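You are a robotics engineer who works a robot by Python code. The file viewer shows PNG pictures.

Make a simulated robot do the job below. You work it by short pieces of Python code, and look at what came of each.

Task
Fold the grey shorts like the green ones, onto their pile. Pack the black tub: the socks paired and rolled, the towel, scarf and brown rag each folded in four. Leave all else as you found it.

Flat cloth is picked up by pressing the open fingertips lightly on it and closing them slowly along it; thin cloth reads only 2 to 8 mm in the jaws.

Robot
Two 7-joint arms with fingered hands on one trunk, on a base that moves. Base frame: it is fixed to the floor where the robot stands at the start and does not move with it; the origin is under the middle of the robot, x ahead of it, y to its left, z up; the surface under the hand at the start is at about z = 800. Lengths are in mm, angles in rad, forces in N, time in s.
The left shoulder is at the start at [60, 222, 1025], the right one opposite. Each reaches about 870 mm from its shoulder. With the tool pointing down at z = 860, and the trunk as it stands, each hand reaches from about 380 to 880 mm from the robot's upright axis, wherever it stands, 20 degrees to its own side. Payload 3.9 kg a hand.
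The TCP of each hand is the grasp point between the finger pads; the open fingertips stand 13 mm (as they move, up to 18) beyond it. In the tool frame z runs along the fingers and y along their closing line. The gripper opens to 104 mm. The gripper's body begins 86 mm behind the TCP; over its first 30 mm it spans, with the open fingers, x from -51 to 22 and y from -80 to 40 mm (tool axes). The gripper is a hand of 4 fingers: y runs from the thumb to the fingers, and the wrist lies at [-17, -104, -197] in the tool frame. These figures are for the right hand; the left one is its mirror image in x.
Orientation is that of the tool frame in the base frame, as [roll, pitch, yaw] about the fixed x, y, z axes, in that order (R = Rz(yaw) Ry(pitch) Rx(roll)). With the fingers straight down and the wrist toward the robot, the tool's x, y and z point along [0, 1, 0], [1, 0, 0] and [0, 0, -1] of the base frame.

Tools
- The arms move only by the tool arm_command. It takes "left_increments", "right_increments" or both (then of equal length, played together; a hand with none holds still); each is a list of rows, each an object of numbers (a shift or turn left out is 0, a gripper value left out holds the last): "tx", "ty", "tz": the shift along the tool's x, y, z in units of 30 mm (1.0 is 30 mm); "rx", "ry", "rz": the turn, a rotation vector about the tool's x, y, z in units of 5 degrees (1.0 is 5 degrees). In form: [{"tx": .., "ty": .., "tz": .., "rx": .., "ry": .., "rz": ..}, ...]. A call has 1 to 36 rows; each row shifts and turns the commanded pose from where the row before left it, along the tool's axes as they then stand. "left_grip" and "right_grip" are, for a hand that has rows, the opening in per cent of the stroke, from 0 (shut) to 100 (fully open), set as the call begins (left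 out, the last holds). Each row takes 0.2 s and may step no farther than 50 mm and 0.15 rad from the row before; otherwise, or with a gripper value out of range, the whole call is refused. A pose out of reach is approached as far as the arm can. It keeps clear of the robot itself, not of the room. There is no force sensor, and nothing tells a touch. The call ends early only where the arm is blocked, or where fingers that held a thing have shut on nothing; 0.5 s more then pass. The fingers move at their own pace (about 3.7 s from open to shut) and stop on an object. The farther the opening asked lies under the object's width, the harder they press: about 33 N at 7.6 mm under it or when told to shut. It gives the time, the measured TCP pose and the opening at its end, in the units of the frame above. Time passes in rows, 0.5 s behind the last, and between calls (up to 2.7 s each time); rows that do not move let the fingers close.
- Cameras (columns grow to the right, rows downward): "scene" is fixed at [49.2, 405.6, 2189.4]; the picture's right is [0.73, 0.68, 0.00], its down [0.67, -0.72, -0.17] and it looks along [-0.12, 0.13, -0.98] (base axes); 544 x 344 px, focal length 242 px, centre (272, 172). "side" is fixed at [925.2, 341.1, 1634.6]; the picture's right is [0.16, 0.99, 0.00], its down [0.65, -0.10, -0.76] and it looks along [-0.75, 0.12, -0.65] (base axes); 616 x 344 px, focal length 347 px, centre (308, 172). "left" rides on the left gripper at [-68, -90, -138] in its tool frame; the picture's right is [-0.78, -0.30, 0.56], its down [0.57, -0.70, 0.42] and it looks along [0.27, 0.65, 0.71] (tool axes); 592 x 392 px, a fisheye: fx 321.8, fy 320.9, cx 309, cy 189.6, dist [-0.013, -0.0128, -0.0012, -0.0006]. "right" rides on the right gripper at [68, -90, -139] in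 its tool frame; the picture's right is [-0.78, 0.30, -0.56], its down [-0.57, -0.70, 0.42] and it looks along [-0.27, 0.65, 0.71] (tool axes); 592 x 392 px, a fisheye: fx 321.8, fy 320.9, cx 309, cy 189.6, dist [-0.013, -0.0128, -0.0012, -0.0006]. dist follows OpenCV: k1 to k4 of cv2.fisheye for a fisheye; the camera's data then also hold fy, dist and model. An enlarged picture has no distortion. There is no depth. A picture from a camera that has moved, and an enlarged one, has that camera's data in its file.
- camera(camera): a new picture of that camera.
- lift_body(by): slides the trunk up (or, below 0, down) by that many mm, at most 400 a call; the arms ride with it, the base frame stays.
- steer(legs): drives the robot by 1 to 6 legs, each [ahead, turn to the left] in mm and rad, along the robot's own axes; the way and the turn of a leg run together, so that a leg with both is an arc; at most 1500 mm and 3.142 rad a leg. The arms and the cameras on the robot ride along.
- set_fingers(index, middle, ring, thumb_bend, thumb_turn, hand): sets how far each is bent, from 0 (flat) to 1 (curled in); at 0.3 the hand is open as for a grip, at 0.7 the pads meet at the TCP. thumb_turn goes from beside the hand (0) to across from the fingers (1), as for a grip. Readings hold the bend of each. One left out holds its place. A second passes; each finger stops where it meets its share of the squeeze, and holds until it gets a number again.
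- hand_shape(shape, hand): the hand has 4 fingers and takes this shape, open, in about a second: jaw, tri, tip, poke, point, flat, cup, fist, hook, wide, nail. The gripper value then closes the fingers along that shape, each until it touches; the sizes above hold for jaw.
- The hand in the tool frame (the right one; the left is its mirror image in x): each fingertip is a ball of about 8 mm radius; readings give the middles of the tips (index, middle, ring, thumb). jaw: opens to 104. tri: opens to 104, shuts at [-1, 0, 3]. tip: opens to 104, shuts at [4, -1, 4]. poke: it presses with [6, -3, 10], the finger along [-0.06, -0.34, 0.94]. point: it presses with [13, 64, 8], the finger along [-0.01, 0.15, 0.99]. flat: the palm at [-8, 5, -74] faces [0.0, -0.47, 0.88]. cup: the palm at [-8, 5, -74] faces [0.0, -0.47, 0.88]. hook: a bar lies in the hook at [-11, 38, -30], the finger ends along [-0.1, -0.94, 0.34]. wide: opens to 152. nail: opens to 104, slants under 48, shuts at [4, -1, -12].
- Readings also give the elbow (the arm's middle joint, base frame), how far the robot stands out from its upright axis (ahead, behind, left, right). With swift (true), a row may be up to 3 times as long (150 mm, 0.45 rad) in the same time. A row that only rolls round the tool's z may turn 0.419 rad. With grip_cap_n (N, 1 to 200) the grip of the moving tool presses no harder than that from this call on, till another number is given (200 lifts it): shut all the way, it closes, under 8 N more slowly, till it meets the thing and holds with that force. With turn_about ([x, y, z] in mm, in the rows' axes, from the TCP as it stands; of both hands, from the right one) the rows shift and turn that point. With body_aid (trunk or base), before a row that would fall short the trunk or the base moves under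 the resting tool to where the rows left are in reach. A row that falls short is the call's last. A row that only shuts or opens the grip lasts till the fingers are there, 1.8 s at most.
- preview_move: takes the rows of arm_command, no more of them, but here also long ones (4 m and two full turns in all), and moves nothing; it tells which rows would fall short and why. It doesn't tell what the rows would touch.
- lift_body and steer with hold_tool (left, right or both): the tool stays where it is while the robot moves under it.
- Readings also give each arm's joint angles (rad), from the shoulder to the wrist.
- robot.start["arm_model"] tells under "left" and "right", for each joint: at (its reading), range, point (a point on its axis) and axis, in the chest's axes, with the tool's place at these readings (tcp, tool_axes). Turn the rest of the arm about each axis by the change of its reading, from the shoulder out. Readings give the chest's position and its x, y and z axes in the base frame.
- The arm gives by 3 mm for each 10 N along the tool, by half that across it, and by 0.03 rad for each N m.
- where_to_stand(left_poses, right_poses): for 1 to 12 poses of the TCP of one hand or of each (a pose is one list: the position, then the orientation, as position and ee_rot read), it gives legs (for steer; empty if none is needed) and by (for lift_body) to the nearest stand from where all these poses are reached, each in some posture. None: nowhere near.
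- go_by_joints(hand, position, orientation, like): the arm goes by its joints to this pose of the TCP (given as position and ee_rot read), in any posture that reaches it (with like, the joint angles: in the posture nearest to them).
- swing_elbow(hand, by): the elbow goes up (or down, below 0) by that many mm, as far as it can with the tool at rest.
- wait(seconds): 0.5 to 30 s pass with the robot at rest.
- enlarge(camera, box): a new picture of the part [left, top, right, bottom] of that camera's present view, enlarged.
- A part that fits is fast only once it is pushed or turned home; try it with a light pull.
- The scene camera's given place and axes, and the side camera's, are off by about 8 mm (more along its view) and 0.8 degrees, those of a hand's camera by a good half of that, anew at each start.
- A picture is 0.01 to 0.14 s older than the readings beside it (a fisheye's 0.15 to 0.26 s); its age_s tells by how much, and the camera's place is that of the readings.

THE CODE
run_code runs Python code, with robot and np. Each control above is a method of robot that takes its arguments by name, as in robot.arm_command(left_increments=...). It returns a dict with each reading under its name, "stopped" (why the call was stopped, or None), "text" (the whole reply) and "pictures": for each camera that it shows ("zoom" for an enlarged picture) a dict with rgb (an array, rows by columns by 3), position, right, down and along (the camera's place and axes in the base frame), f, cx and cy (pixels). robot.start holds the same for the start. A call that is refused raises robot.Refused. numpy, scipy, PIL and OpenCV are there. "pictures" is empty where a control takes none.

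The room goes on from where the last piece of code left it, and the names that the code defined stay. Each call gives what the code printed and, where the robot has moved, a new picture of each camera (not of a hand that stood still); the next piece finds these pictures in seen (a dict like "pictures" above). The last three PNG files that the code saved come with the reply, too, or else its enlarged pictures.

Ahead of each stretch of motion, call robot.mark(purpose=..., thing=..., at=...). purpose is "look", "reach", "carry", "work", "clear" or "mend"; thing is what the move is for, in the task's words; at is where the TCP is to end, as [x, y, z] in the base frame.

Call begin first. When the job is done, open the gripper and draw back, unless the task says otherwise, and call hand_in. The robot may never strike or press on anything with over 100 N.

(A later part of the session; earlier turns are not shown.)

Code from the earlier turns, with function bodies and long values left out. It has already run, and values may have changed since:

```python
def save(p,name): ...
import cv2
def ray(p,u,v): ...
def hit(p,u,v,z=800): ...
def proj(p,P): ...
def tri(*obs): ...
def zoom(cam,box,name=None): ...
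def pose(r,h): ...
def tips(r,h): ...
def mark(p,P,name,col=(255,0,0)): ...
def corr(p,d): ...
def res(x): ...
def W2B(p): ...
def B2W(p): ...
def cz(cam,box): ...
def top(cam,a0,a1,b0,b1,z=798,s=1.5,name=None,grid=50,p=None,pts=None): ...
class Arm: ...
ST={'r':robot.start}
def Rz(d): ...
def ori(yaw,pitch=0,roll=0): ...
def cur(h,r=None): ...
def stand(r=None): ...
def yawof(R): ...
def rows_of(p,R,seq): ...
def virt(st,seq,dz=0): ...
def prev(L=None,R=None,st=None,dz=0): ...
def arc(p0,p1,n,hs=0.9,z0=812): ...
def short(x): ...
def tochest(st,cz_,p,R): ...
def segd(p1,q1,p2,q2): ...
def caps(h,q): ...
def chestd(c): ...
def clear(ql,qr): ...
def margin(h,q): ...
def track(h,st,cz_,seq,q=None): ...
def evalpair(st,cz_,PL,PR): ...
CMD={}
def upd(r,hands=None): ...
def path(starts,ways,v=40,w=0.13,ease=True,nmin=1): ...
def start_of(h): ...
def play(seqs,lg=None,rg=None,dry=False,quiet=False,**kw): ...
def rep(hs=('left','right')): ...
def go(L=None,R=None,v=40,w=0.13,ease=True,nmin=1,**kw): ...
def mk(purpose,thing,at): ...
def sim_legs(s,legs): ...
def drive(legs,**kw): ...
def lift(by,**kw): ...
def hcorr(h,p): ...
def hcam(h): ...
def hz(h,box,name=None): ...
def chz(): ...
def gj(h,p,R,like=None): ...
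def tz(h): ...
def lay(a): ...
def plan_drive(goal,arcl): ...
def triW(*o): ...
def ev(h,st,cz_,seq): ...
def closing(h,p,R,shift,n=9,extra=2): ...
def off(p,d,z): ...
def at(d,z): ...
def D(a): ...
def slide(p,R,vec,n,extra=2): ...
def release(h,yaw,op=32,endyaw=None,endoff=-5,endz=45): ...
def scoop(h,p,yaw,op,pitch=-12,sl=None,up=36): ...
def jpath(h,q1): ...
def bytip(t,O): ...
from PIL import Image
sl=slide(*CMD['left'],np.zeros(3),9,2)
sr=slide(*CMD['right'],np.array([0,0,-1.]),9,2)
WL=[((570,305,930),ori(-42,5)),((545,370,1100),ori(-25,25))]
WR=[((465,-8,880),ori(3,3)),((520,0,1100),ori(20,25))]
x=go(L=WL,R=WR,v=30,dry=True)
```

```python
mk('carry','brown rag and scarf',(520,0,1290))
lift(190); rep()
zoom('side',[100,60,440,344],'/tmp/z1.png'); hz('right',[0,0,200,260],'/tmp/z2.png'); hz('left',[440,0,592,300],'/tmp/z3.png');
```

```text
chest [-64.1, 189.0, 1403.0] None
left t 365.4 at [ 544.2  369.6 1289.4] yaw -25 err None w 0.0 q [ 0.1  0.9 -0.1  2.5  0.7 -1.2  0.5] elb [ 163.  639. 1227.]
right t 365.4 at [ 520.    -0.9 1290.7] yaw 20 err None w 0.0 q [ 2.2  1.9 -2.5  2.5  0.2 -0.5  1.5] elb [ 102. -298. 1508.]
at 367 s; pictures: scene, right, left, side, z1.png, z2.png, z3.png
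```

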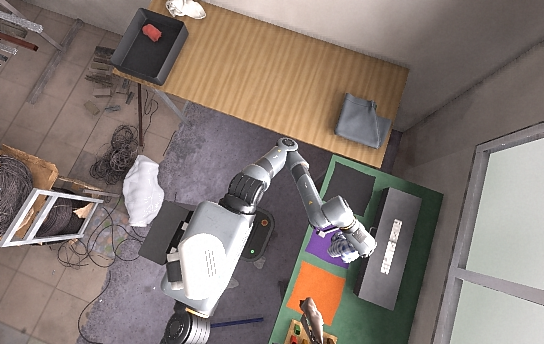

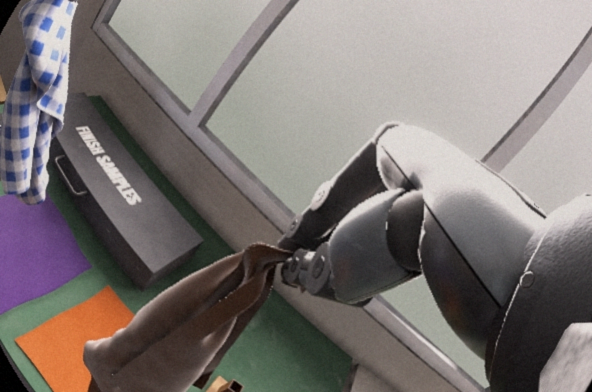

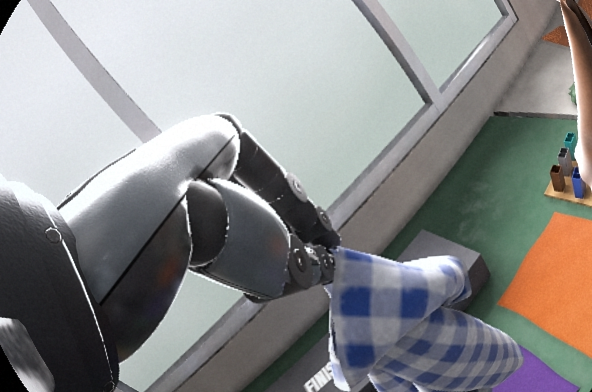

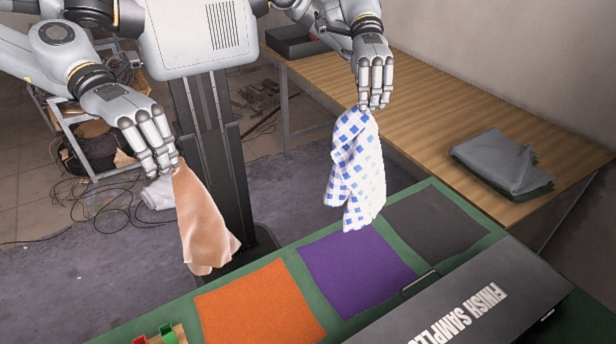

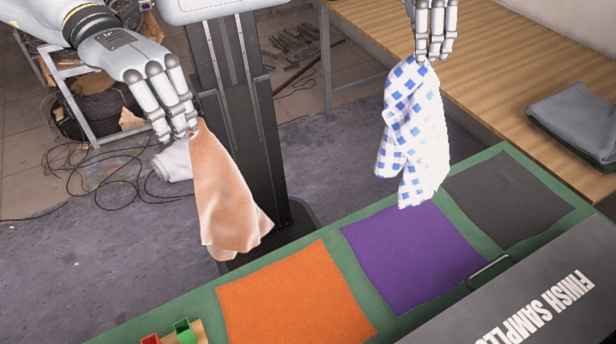

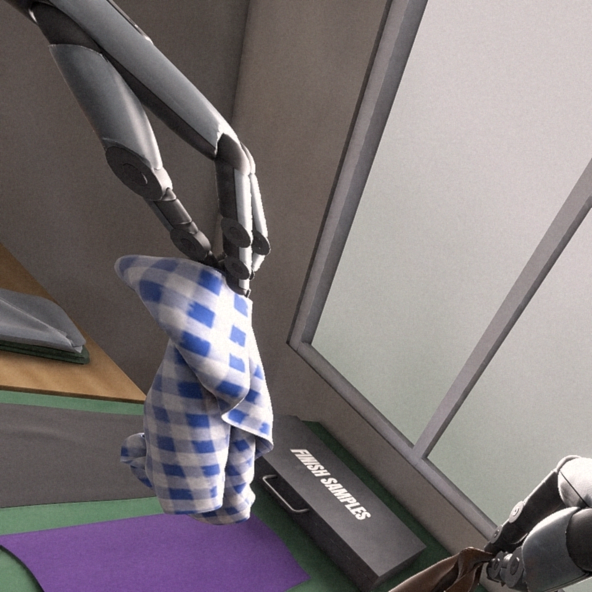

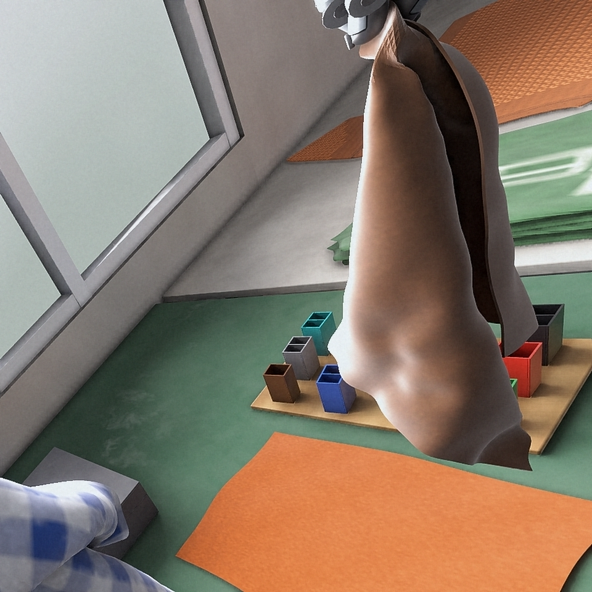

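```python
hz('left',[470,0,592,122],'/tmp/z1.png'); hz('left',[540,0,592,60],'/tmp/z2.png'); 
r=robot.camera(camera='left'); im=Image.fromarray(r['pictures']['left']['rgb']); im.resize((im.width*2,im.height*2),Image.LANCZOS).save('/tmp/z3.png')
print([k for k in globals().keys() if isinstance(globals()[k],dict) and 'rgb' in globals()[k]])
print(robot.start['pictures'].keys())
```

```text
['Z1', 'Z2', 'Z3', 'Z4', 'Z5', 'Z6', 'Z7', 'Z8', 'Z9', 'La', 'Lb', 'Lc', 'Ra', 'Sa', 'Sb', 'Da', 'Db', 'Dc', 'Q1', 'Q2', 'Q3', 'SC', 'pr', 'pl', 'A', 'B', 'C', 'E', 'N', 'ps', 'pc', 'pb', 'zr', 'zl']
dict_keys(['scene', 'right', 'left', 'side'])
at 369 s; pictures: z1.png, z2.png, z3.png
```

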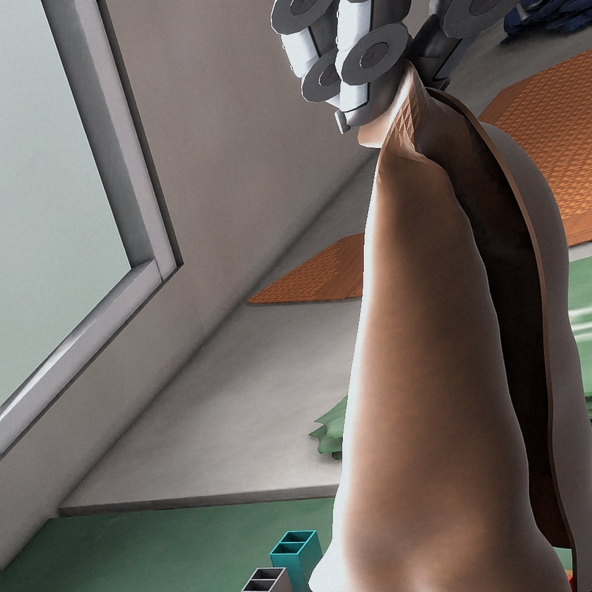

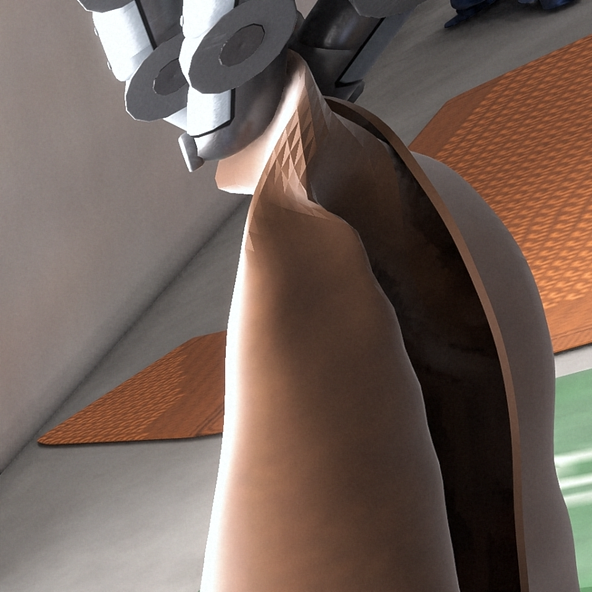

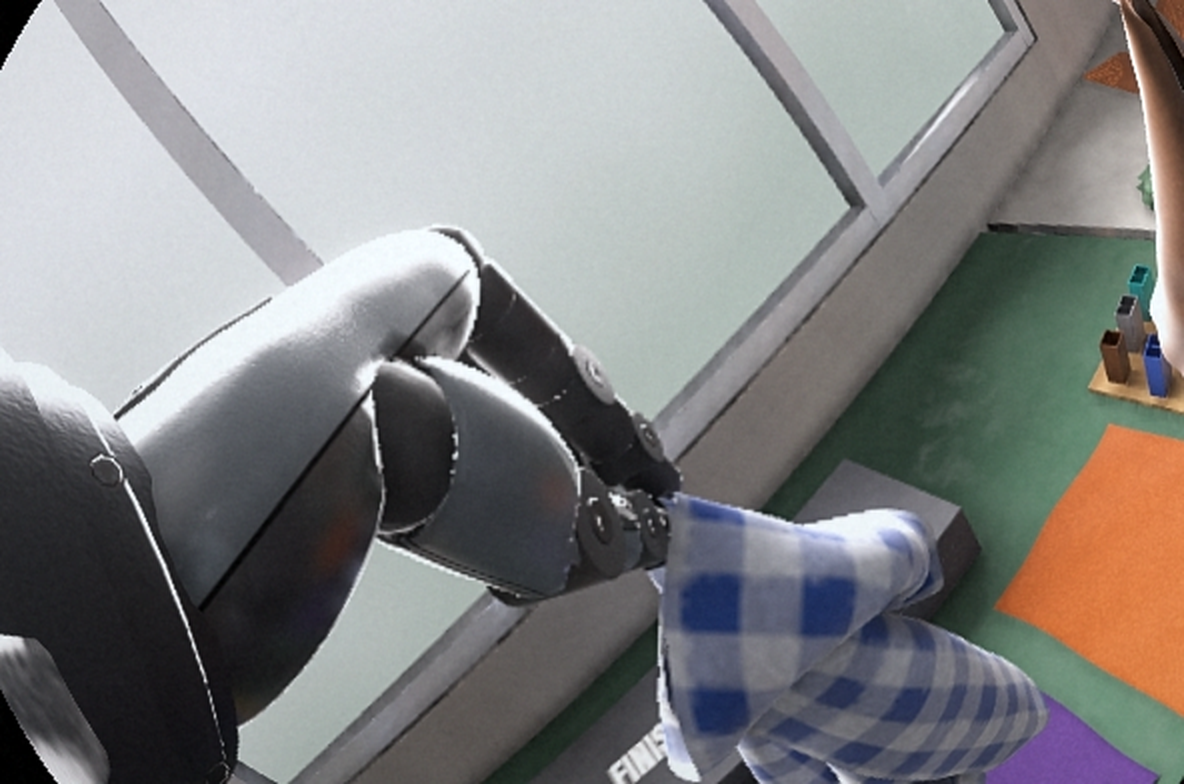

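```python
names=['Z1','Z2','Z3','Z4','Z5','Z6','Z7','Z8','Z9','La','Lb','Lc','Ra','Sa','Sb','Da','Db','Dc','Q1','Q2','Q3','A','B','C','E','N']
tiles=[]
for k in names:
    im=globals()[k]['rgb']; s=280/max(im.shape[:2]); t=np.zeros((280,280,3),np.uint8); x=cv2.resize(im,None,fx=s,fy=s,interpolation=cv2.INTER_AREA); t[:x.shape[0],:x.shape[1]]=x[:280,:280]
    cv2.putText(t,k,(4,20),0,.7,(255,255,0),2); tiles.append(t)
for c in ('left','right'):
    im=robot.start['pictures'][c]['rgb']; s=280/max(im.shape[:2]); t=np.zeros((280,280,3),np.uint8); x=cv2.resize(im,None,fx=s,fy=s,interpolation=cv2.INTER_AREA); t[:x.shape[0],:x.shape[1]]=x[:280,:280]; cv2.putText(t,'start '+c,(4,20),0,.7,(255,255,0),2); tiles.append(t)
while len(tiles)%6: tiles.append(np.zeros((280,280,3),np.uint8))
Image.fromarray(np.vstack([np.hstack(tiles[i:i+6]) for i in range(0,len(tiles),6)])).save('/tmp/z1.png')
```

```text
at 369 s; pictures: z1.png
```

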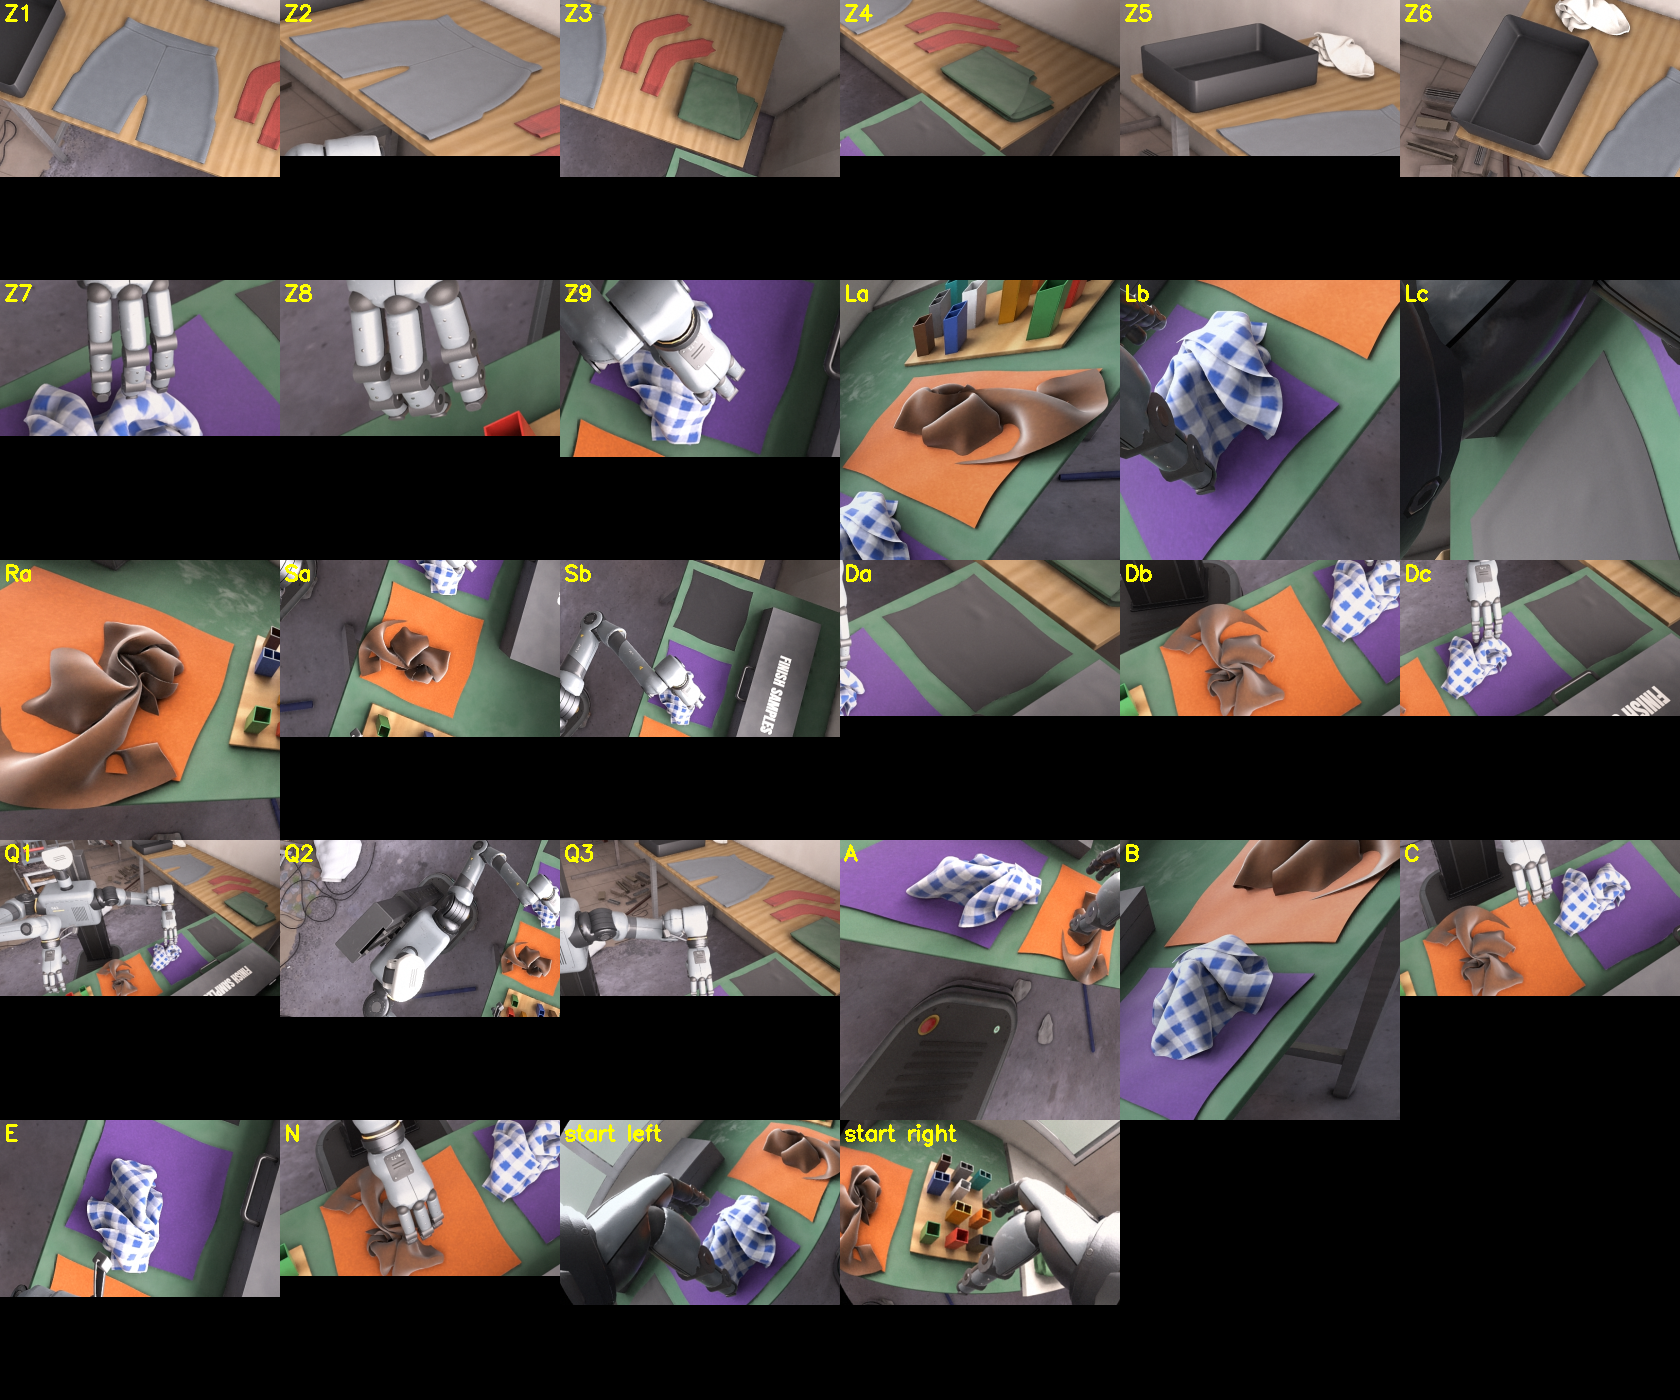

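```python
mk('carry','brown rag and scarf',(-300,1100,1290))
drive([(0,np.radians(-36))])
rep()
r=robot.camera(camera='left'); im=Image.fromarray(r['pictures']['left']['rgb']); im.resize((im.width*2,im.height*2),Image.LANCZOS).save('/tmp/z1.png')
r=robot.camera(camera='right'); im=Image.fromarray(r['pictures']['right']['rgb']); im.resize((im.width*2,im.height*2),Image.LANCZOS).save('/tmp/z2.png')
```

```text
stand [ 15.2 201.1 -38.6] None
left t 371.0 at [ 542.7   22.2 1290.7] yaw -62 err None w 0.0 q [ 0.1  0.9 -0.1  2.5  0.7 -1.2  0.5] elb [ 394.  465. 1227.]
right t 371.0 at [ 304.3 -261.6 1291.5] yaw -16 err None w 0.0 q [ 2.2  1.9 -2.5  2.5  0.2 -0.5  1.5] elb [-209. -256. 1508.]
at 372 s; pictures: scene, right, left, side, z1.png, z2.png
```

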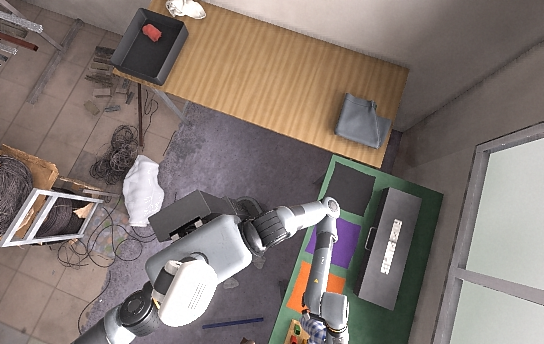

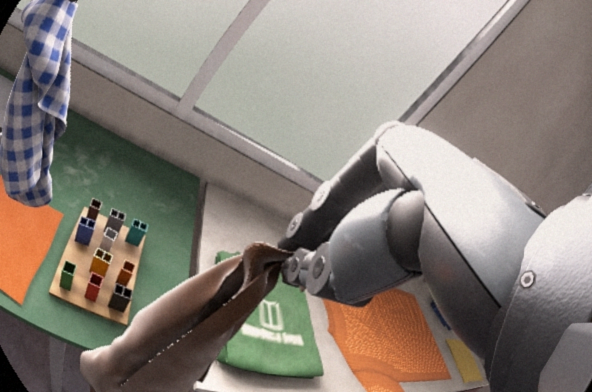

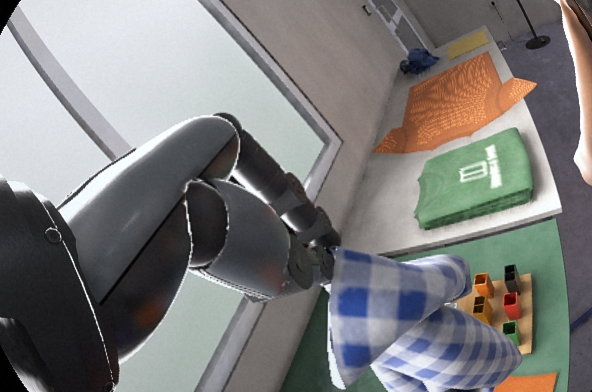

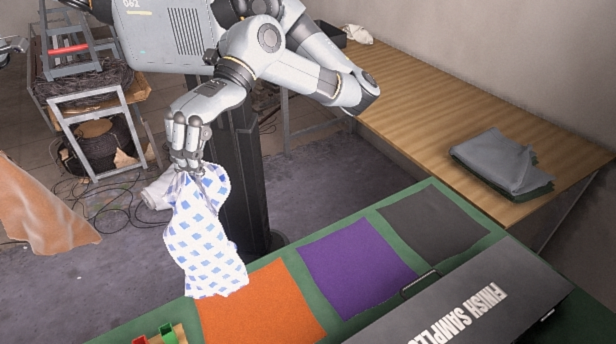

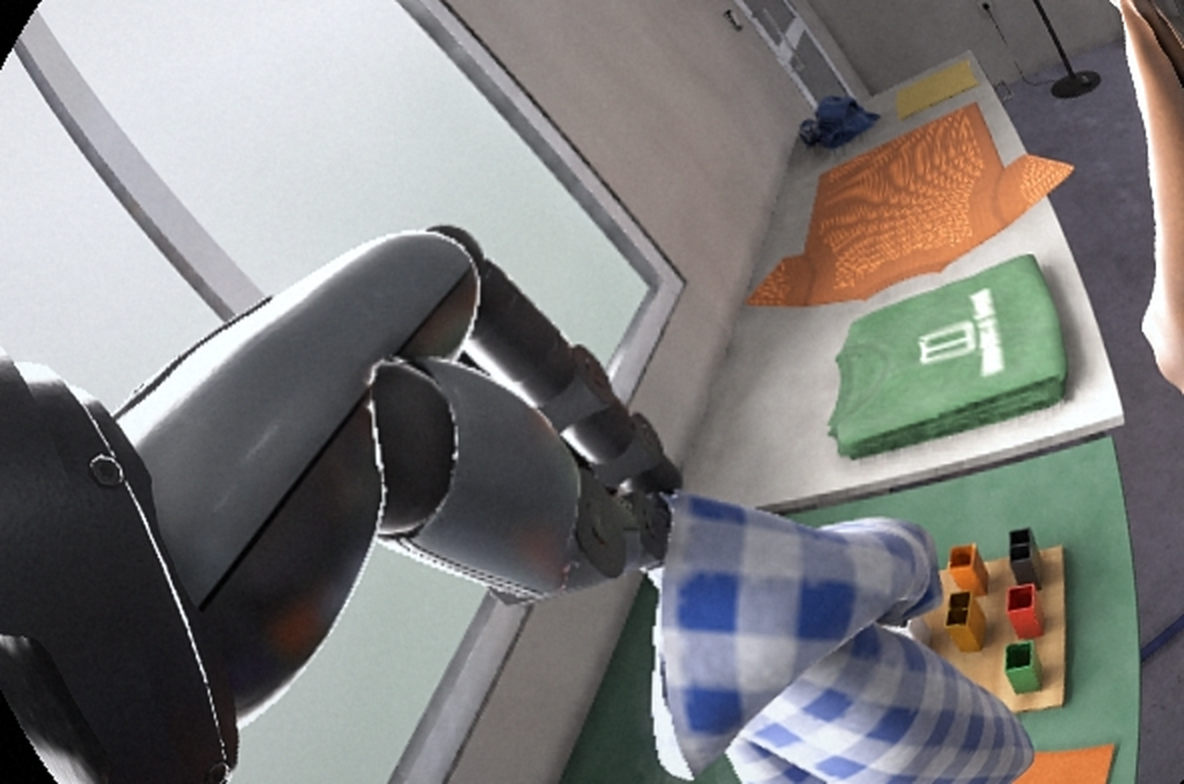

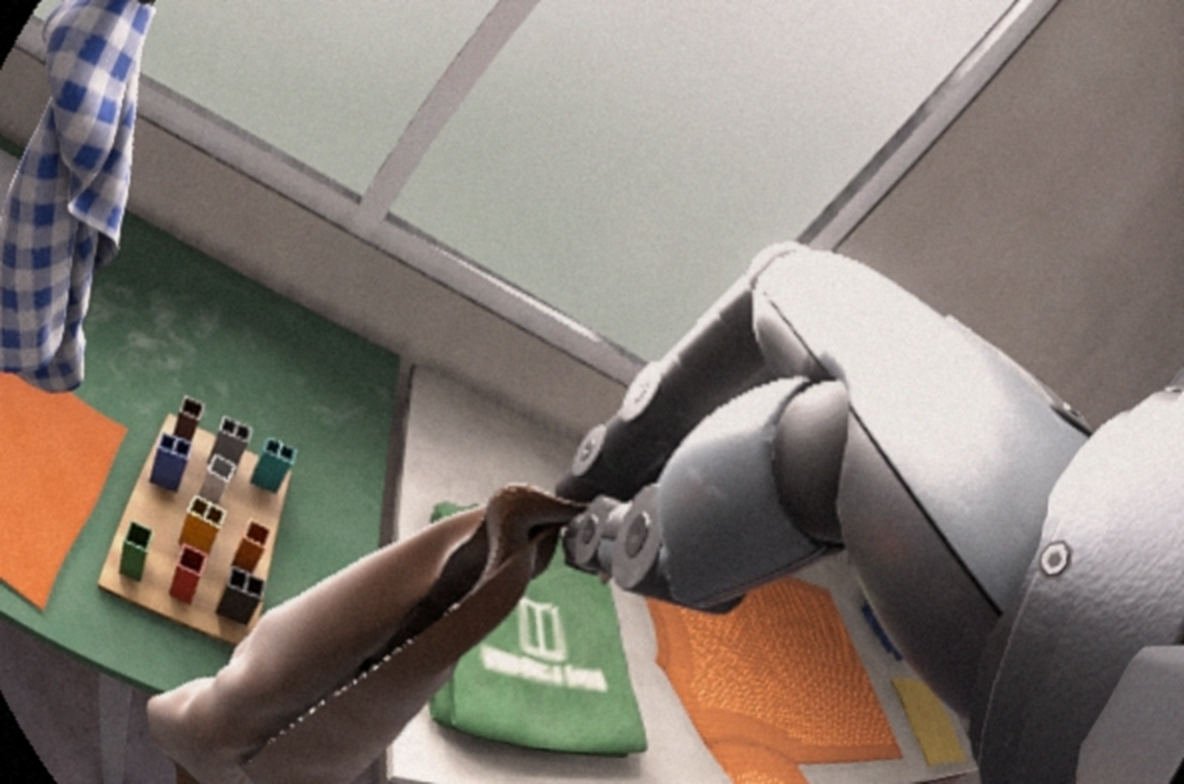

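```python
T1=hz('left',[390,35,450,95],'/tmp/z1.png'); T2=hz('left',[435,10,505,80],'/tmp/z2.png'); T3=hz('right',[415,280,505,392],'/tmp/z3.png')
```

```text
at 377 s; pictures: z1.png, z2.png, z3.png
```

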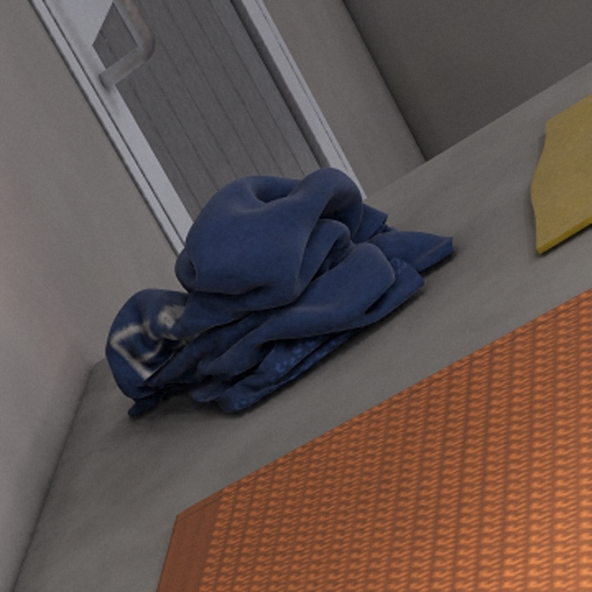

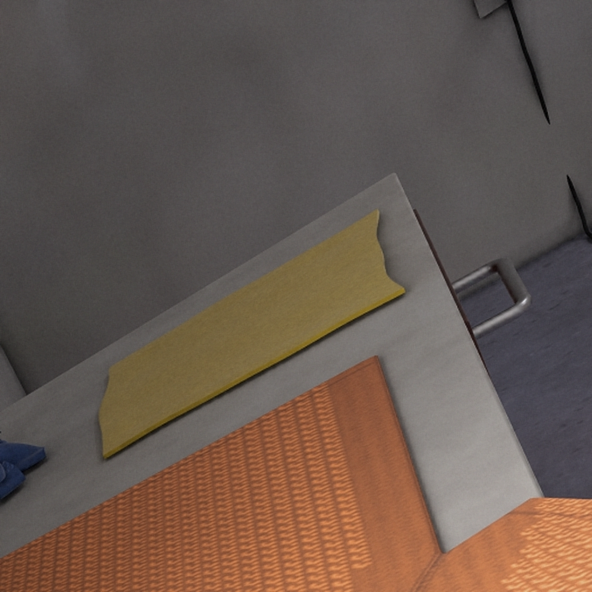

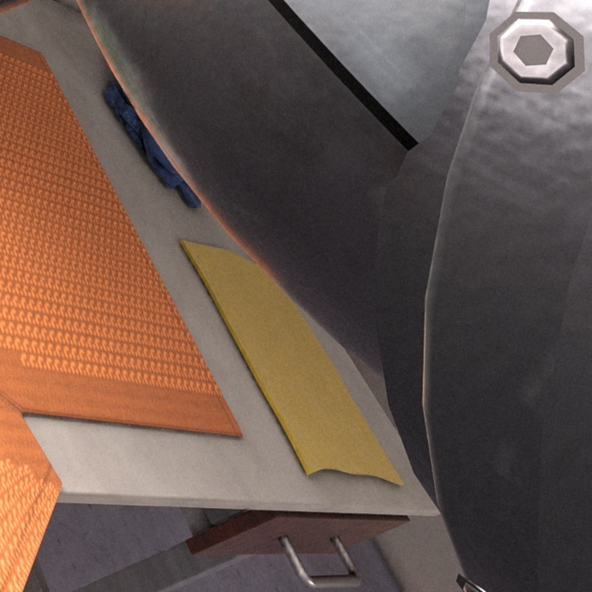

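```python
hz('left',[440,130,520,210],'/tmp/z1.png'); hz('left',[396,55,420,79],'/tmp/z2.png')
for uv in [(105,458),(405,290),(379,210),(108,370)]: print(B2W(hit(T2,*uv,z=803)).round())
print('blue',[B2W(hit(T1,*uv,z=803)).round() for uv in [(130,415),(235,413),(452,250)]])
print('yellow tri',triW((T2,405,290),(T3,307,473)),triW((T2,105,458),(T3,181,241)),triW((T2,379,210),(T3,402,485)))
top(None,200,1250,-2100,-350,z=803,s=0.6,name='/tmp/z3.png',grid=100,p=hz('left',[340,0,592,252]));
```

```text
[  673. -1589.   803.]
[  418. -1580.   803.]
[  413. -1828.   803.]
[  671. -1842.   803.]
blue [array([ 1002., -1748.,   803.]), array([  897., -1617.,   803.]), array([  736., -1692.,   803.])]
yellow tri (array([  420.4, -1662.8,   782.7]), [7.7, 7.7]) (array([  686.9, -1671. ,   782.9]), [7.5, 7.5]) (array([  415.5, -1930.6,   781.8]), [9.2, 9.2])
at 378 s; pictures: z1.png, z2.png, z3.png
```

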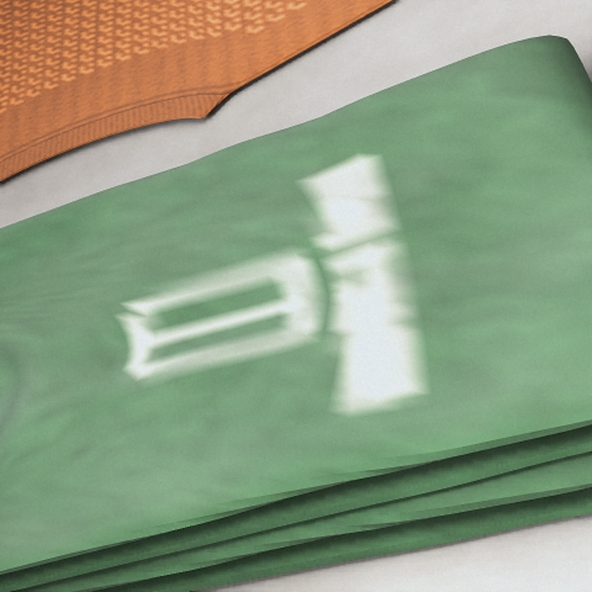

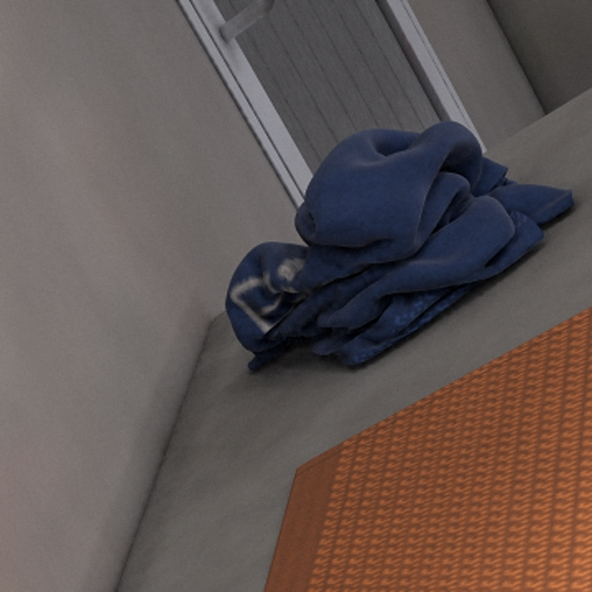

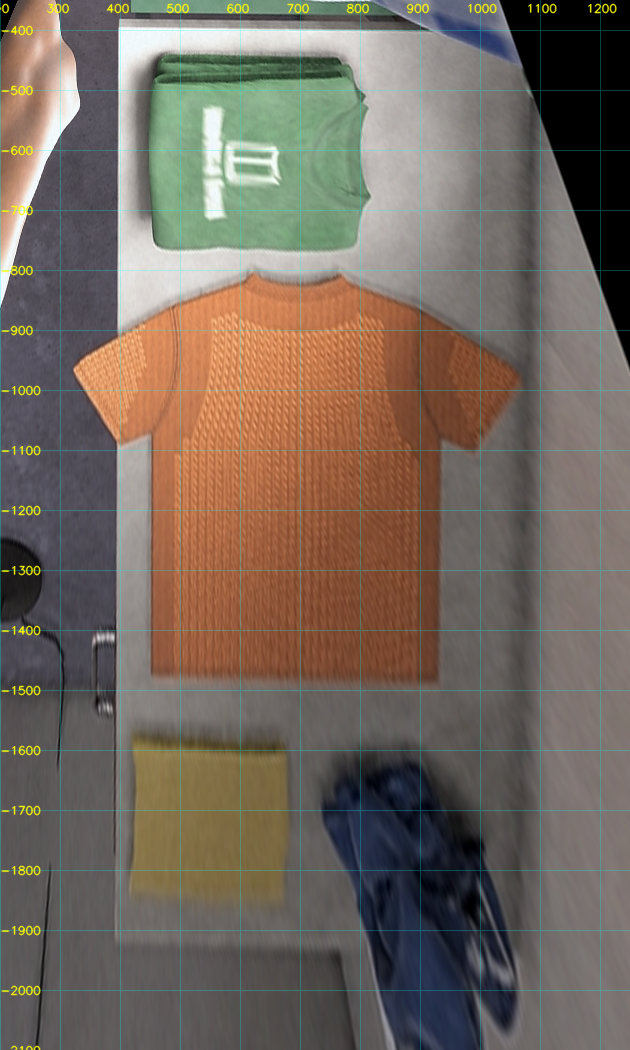

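```python
legs=[(-450,0),(0,np.radians(100)),(125,np.radians(28.6))]
print(sim_legs(stand(),legs))
mk('carry','brown rag and checked towel',(-300,1100,1290))
drive(legs); rep()
hz('right',[0,0,200,260],'/tmp/z2.png'); hz('left',[440,0,592,300],'/tmp/z3.png'); zoom('side',[260,0,520,200],'/tmp/z1.png');
```

```text
[-306.   601.6   90. ]
stand [-305.9  600.2   90.2] None
left t 386.2 at [-499.7 1122.2 1292.5] yaw 67 err None w 0.0 q [ 0.1  0.9 -0.1  2.5  0.7 -1.2  0.5] elb [-755.  731. 1227.]
right t 386.2 at [-129.2 1113.4 1293. ] yaw 113 err None w 0.0 q [ 2.2  1.9 -2.5  2.5  0.2 -0.4  1.5] elb [ 186.  710. 1508.]
at 388 s; pictures: scene, right, left, side, z2.png, z3.png, z1.png
```

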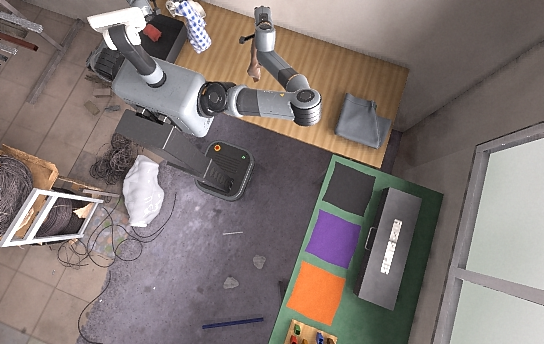

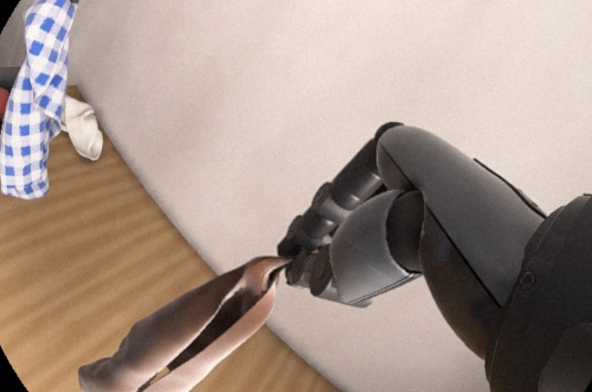

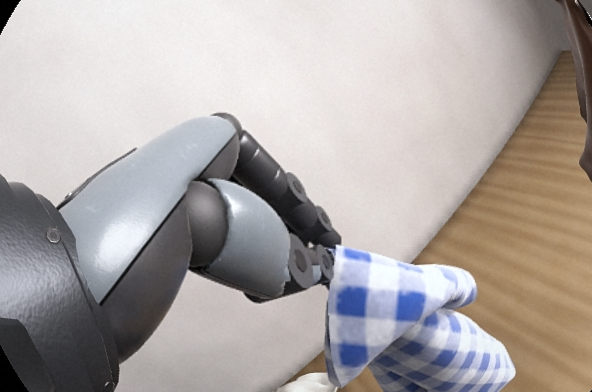

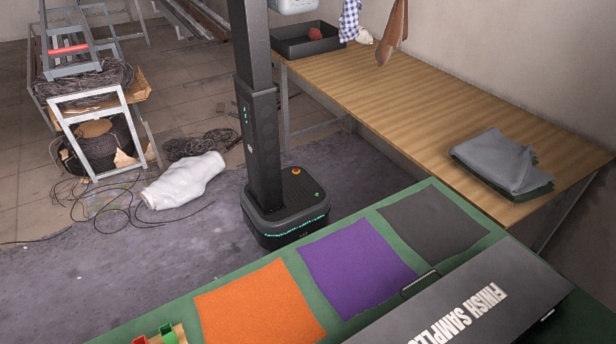

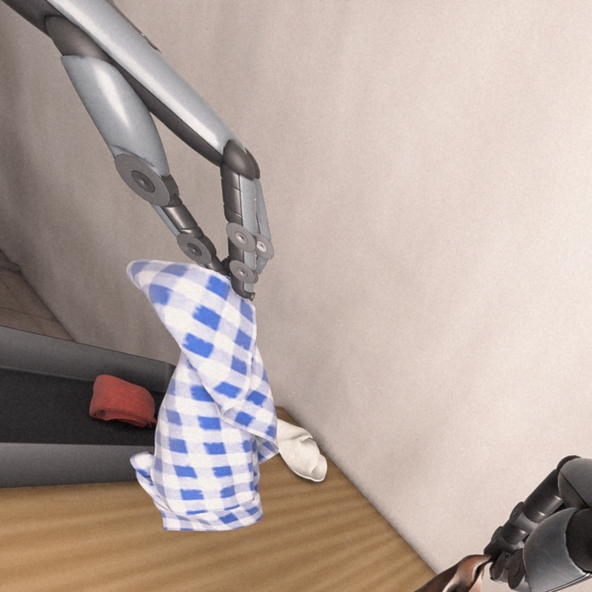

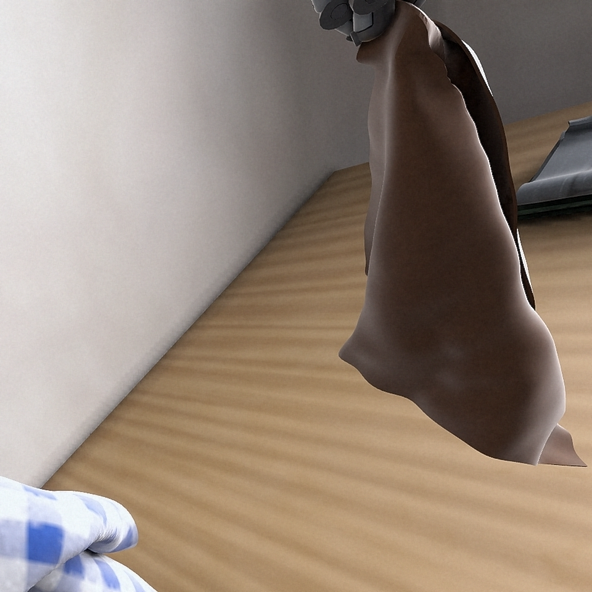

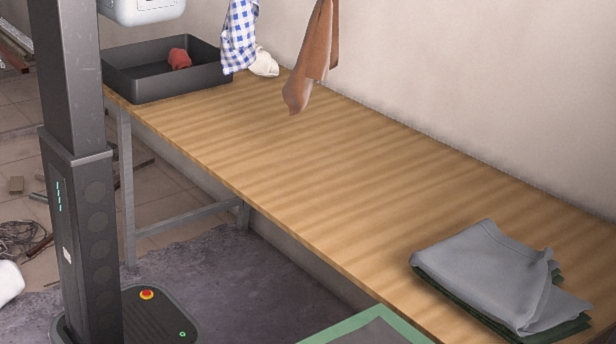

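```python
zl=hz('left',[440,0,592,300]); zr=hz('right',[0,0,200,260]); zs=cz('side',[325,0,425,80]); save(zs,'/tmp/z1.png')
zc=cz('scene',[160,0,290,95]); save(zc,'/tmp/z2.png')
def atplane(p,u,v,P0,n):
    o,d=ray(p,u,v); o=B2W(o); d=B2W(o*0+d)-B2W(np.zeros(3)); n=np.array(n,float); t=((np.array(P0)-o)@n)/(d@n); return o+t*d
for uv in [(585,465),(540,463),(340,355),(367,275),(535,308)]: print('rag',uv,atplane(zl,*uv,cur('right')[0],(1,0,0)).round())
for uv in [(165,528),(262,515),(130,265),(278,455),(218,415),(135,458)]: print('chk',uv,atplane(zr,*uv,cur('left')[0],(1,0,0)).round())
```

```text
rag (585, 465) [-129. 1049.  894.]
rag (540, 463) [-129. 1068.  885.]
rag (340, 355) [-129. 1175. 1002.]
rag (367, 275) [-129. 1145. 1098.]
rag (535, 308) [-129. 1071. 1059.]
chk (165, 528) [-500. 1100.  926.]
chk (262, 515) [-500. 1210.  917.]
chk (130, 265) [-500. 1065. 1258.]
chk (278, 455) [-500. 1202. 1065.]
chk (218, 415) [-500. 1128. 1129.]
chk (135, 458) [-500. 1072. 1059.]
at 391 s; pictures: z1.png, z2.png
```

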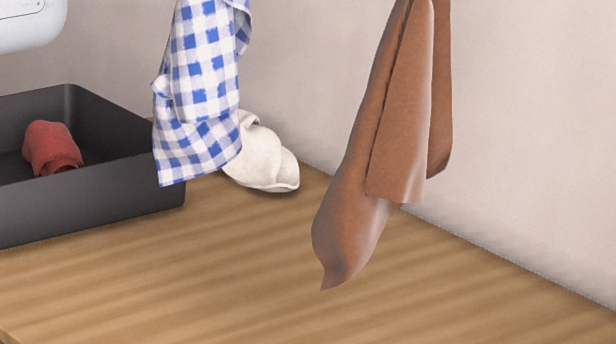

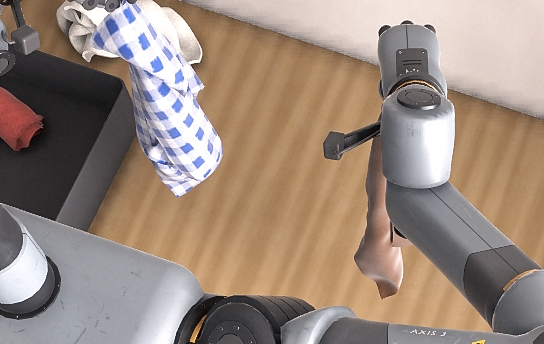

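```python
st=stand()
WR=[((60,1050,1240),ori(95,25)),((235,990,1205),ori(85,25)),((110,1140,1010),ori(95,20)),((0,1275,838),ori(105,20))]
WL=[((-400,1080,1215),ori(62,25)),((-270,1040,1160),ori(55,25)),((-440,1090,990),ori(68,15)),((-610,1140,838),ori(80,10))]
seq=path({'left':(cur('left')[0]-[0,0,70],cur('left')[1]),'right':(cur('right')[0]-[0,0,70],cur('right')[1])},{'left':WL,'right':WR},v=40)
qL=np.array(ST['r']['left_joint angles']); qR=np.array(ST['r']['right_joint angles'])
tl=track('left',st,1333,seq['left'],q=qL); tr=track('right',st,1333,seq['right'],q=qR)
for i in range(0,len(tl),3): print(i,tl[i][0].round(1),round(tl[i][1]),tr[i][0].round(1),round(tr[i][1]),round(clear(tl[i][0],tr[i][0])))
print(len(tl),tl[-1],tr[-1])
```

```text
0 [ 0.3 -0.1  0.1  2.5  0.3 -1.7 -0.2] 0 [ 2.2  1.9 -2.5  2.5  0.2 -0.4  1.5] 33 76
3 [ 0.3 -0.4 -0.1  2.5  0.  -1.7 -0.4] 14 [ 2.5  2.5 -2.5  2.5  1.1 -0.8  0.4] 71 46
6 [ 0.2 -0.4 -0.4  2.5 -0.1 -1.7 -0.3] 24 [ 1.4  2.5 -1.7  2.2 -1.1  0.2  2.8] 36 26
9 [ 0.  -0.1 -0.7  2.5 -0.2 -1.4  0.1] 0 [ 1.1  2.5 -1.8  2.2  0.4  0.2  1.4] 58 19
12 [-0.   0.3 -0.7  2.4 -0.1 -1.2  0.3] 0 [ 0.6  2.4 -1.3  2.3  2.1  0.3 -0.1] 0 55
15 [-0.1  0.5 -0.6  2.3  0.1 -1.1  0.4] 0 [-0.4  2.3 -0.3  2.1  2.5  0.4 -0.4] 0 96
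18 [-0.1  0.6 -0.5  2.2  0.1 -0.9  0.4] 0 [-1.1  2.5  0.3  1.9  2.6  0.5 -0.3] 33 146
21 [-0.1  0.7 -0.5  1.9  0.2 -0.7  0.5] 0 [-1.1  2.5  0.4  1.9  2.7  0.4 -0.4] 147 190
24 [-0.1  0.7 -0.5  1.7  0.3 -0.5  0.5] 0 [-1.1  2.5  0.4  2.   2.5  0.5 -0.3] 226 212
25 (array([-0.1,  0.7, -0.5,  1.7,  0.3, -0.5,  0.5]), np.float64(1.7496737080214954e-05)) (array([-1.1,  2.5,  0.4,  2. ,  2.5,  0.5, -0.3]), np.float64(225.67312624710755))
at 391 s; pictures: none, as the robot has not moved
```

```python
def show(h,seq,cz_,q=None,st=None,step=3):
    t=track(h,stand() if st is None else st,cz_,seq,q=q)
    for i in list(range(0,len(t)-1,step))+[len(t)-1]: print(h,i,seq[i][0].round(),t[i][0].round(1),round(t[i][1]))
    return t
for cz_ in (1403,1333):
  for P in [(cur('right')[0]-[0,0,1403-cz_],cur('right')[1]),(np.array([250,1040,1200.]),ori(60,15)),(np.array([250,1040,1200.]),ori(75,15))]:
    (q,e),=track('right',st,cz_,[P]); print(cz_,q.round(2),round(e,1))
WR=[((250,1040,1200),ori(65,15)),((130,1160,1010),ori(85,15)),((10,1280,838),ori(100,20))]
s0=(np.array(WR[0][0],float),WR[0][1])
t=show('right',[s0]+path({'right':s0},{'right':WR[1:]})['right'],1333)
WL=[((-400,1150,1200),ori(62,20)),((-270,1140,1165),ori(55,15)),((-440,1140,990),ori(68,10)),((-610,1140,838),ori(80,5))]
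t=show('left',path({'left':(cur('left')[0]-[0,0,70],cur('left')[1])},{'left':WL})['left'],1333,q=qL)
```

```text
1403 [ 0.4 -0.3  0.1  2.5  0.1 -1.8 -0.4] 0.0
1403 [-0.5  0.8  0.5  2.2  0.5 -1.2  0.6] 0.0
1403 [-0.5  0.8  0.6  2.2  0.8 -1.1  0.2] 0.0
1333 [ 0.4 -0.3  0.1  2.5  0.1 -1.8 -0.4] 0.0
1333 [-0.4  0.9  0.7  2.3  0.7 -1.3  0.6] 0.0
1333 [-0.4  0.9  0.8  2.2  0.9 -1.2  0.3] 0.0
right 0 [ 250. 1040. 1200.] [-0.4  0.9  0.7  2.2  0.8 -1.3  0.5] 0
right 3 [ 204. 1086. 1125.] [-0.3  0.8  0.4  2.2  0.6 -1.1  0.4] 0
right 6 [ 149. 1141. 1038.] [-0.2  0.8  0.1  2.   0.5 -0.9  0.4] 0
right 9 [  92. 1198.  953.] [-0.   0.7 -0.1  1.8  0.4 -0.7  0.3] 0
right 12 [  34. 1256.  871.] [ 0.2  0.6 -0.3  1.4  0.5 -0.4  0.2] 0
right 14 [  10. 1280.  838.] [ 0.3  0.5 -0.4  1.2  0.5 -0.3  0.1] 0
left 0 [-481. 1130. 1219.] [ 0.2  0.4 -0.1  2.4  0.5 -1.5  0.2] 0
left 3 [-371. 1149. 1194.] [ 0.5  0.7 -0.5  2.3  0.5 -1.3  0.5] 0
left 6 [-271. 1140. 1159.] [ 0.8  0.7 -0.8  2.2  0.5 -1.3  0.8] 0
left 9 [-348. 1140. 1074.] [ 0.5  0.8 -0.9  2.2  0.4 -1.1  0.8] 0
left 12 [-433. 1140.  997.] [ 0.3  1.  -0.8  2.1  0.3 -0.9  0.8] 0
left 15 [-517. 1140.  918.] [ 0.2  1.  -0.8  2.   0.3 -0.7  0.9] 0
left 18 [-598. 1140.  848.] [ 0.1  1.  -0.8  1.7  0.3 -0.5  0.8] 0
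left 19 [-610. 1140.  838.] [ 0.1  1.  -0.8  1.7  0.3 -0.5  0.8] 0
at 391 s; pictures: none, as the robot has not moved
```

```python
mk('carry','brown rag and checked towel',(10,1280,838))
r=robot.swing_elbow(hand='right',by=-270); upd(r); CMD.clear(); rep(['right'])
lift(-60)
WR=[((60,1110,1240),ori(88,20)),((250,1040,1200),ori(65,15)),((130,1160,1010),ori(85,15)),((10,1280,836),ori(100,20))]
WL=[((-400,1150,1205),ori(62,20)),((-270,1140,1165),ori(55,15)),((-440,1140,990),ori(68,10)),((-600,1140,838),ori(80,5))]
x=go(L=WL,R=WR,v=35,dry=True)
```

```text
right t 391.3 at [-130.5 1115.6 1291.9] yaw 113 err None w 0.0 q [ 2.2  1.9 -2.5  2.5  0.2 -0.4  1.5] elb [ 186.  710. 1508.]
chest [-510.9, 438.8, 1342.2] None
28 rows: right hand would fall short: row 2 (row 2: joint 3, 4 at its end (1 is at the shoulder); short by 34.0 mm and 0.087 rad; another posture of the arm reaches the last pose; with body_aid the robot looks for a place from which the rows are in reach)
at 393 s; pictures: scene, right, left, side
```

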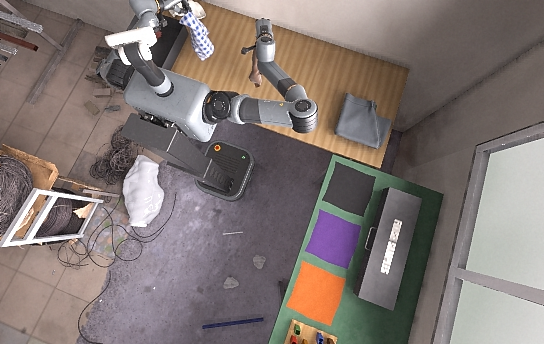

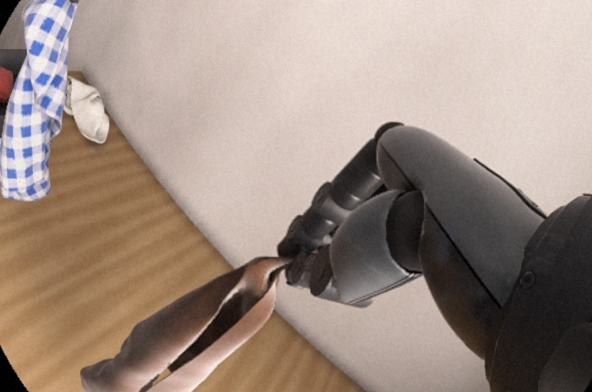

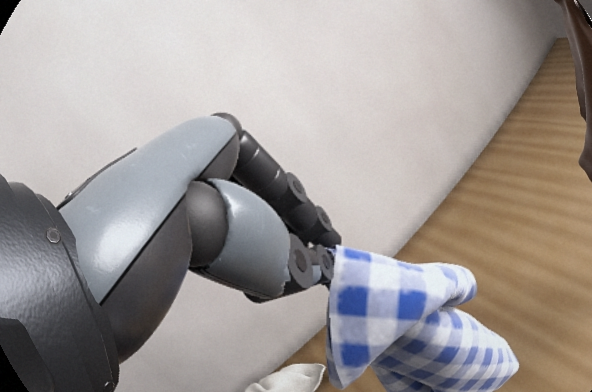

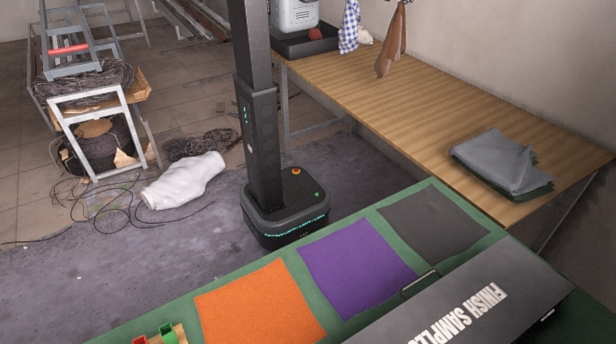

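```python
P=(np.array([250,1050,1215.]),ori(68,15))
(q,e),=track('right',stand(),chz(),[P]); print(q.round(2),e)
o=jpath('right',q)
```

```text
[-0.4  1.   0.7  2.2  0.8 -1.3  0.5] 0.00010436460148242099
at 393 s; pictures: none, as the robot has not moved
```

```python
print(o)
for qs in ([0.3,1.1,-0.2,2.2,0.8,-1.1,0.6],[1.0,1.4,-1.0,2.2,0.6,-.8,.8]):
    (q2,e),=track('right',stand(),chz(),[P],q=np.array(qs)); print(q2.round(2),e); print(jpath('right',q2))
```

```text
[[-128. 1117. 1233.  188.  711. 1446.]
 [-142. 1147. 1235.  180.  758. 1448.]
 [-174. 1166. 1242.  177.  798. 1413.]
 [-174. 1182. 1259.  178.  810. 1350.]
 [-100. 1196. 1270.  181.  781. 1278.]
 [  56. 1171. 1250.  179.  708. 1221.]
 [ 250. 1050. 1215.  163.  603. 1201.]]
[-0.4  1.   0.7  2.2  0.8 -1.2  0.5] 0.00010829080459505206
[[-128. 1117. 1233.  188.  711. 1446.]
 [-141. 1146. 1234.  181.  757. 1448.]
 [-172. 1166. 1240.  177.  797. 1413.]
 [-172. 1182. 1256.  179.  808. 1350.]
 [ -98. 1195. 1266.  182.  778. 1279.]
 [  57. 1170. 1246.  181.  704. 1224.]
 [ 250. 1050. 1215.  165.  600. 1206.]]
[ 0.7  2.5 -1.3  2.2  0.5 -0.2  1.6] 1.6415681639722634e-05
[[-128. 1117. 1233.  188.  711. 1446.]
 [ -73. 1127. 1216.  192.  685. 1433.]
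 [  -6. 1127. 1200.  191.  656. 1432.]
 [  67. 1116. 1189.  183.  628. 1443.]
 [ 139. 1095. 1186.  169.  606. 1464.]
 [ 202. 1070. 1196.  150.  595. 1494.]
 [ 250. 1050. 1215.  126.  598. 1528.]]
at 393 s; pictures: none, as the robot has not moved
```

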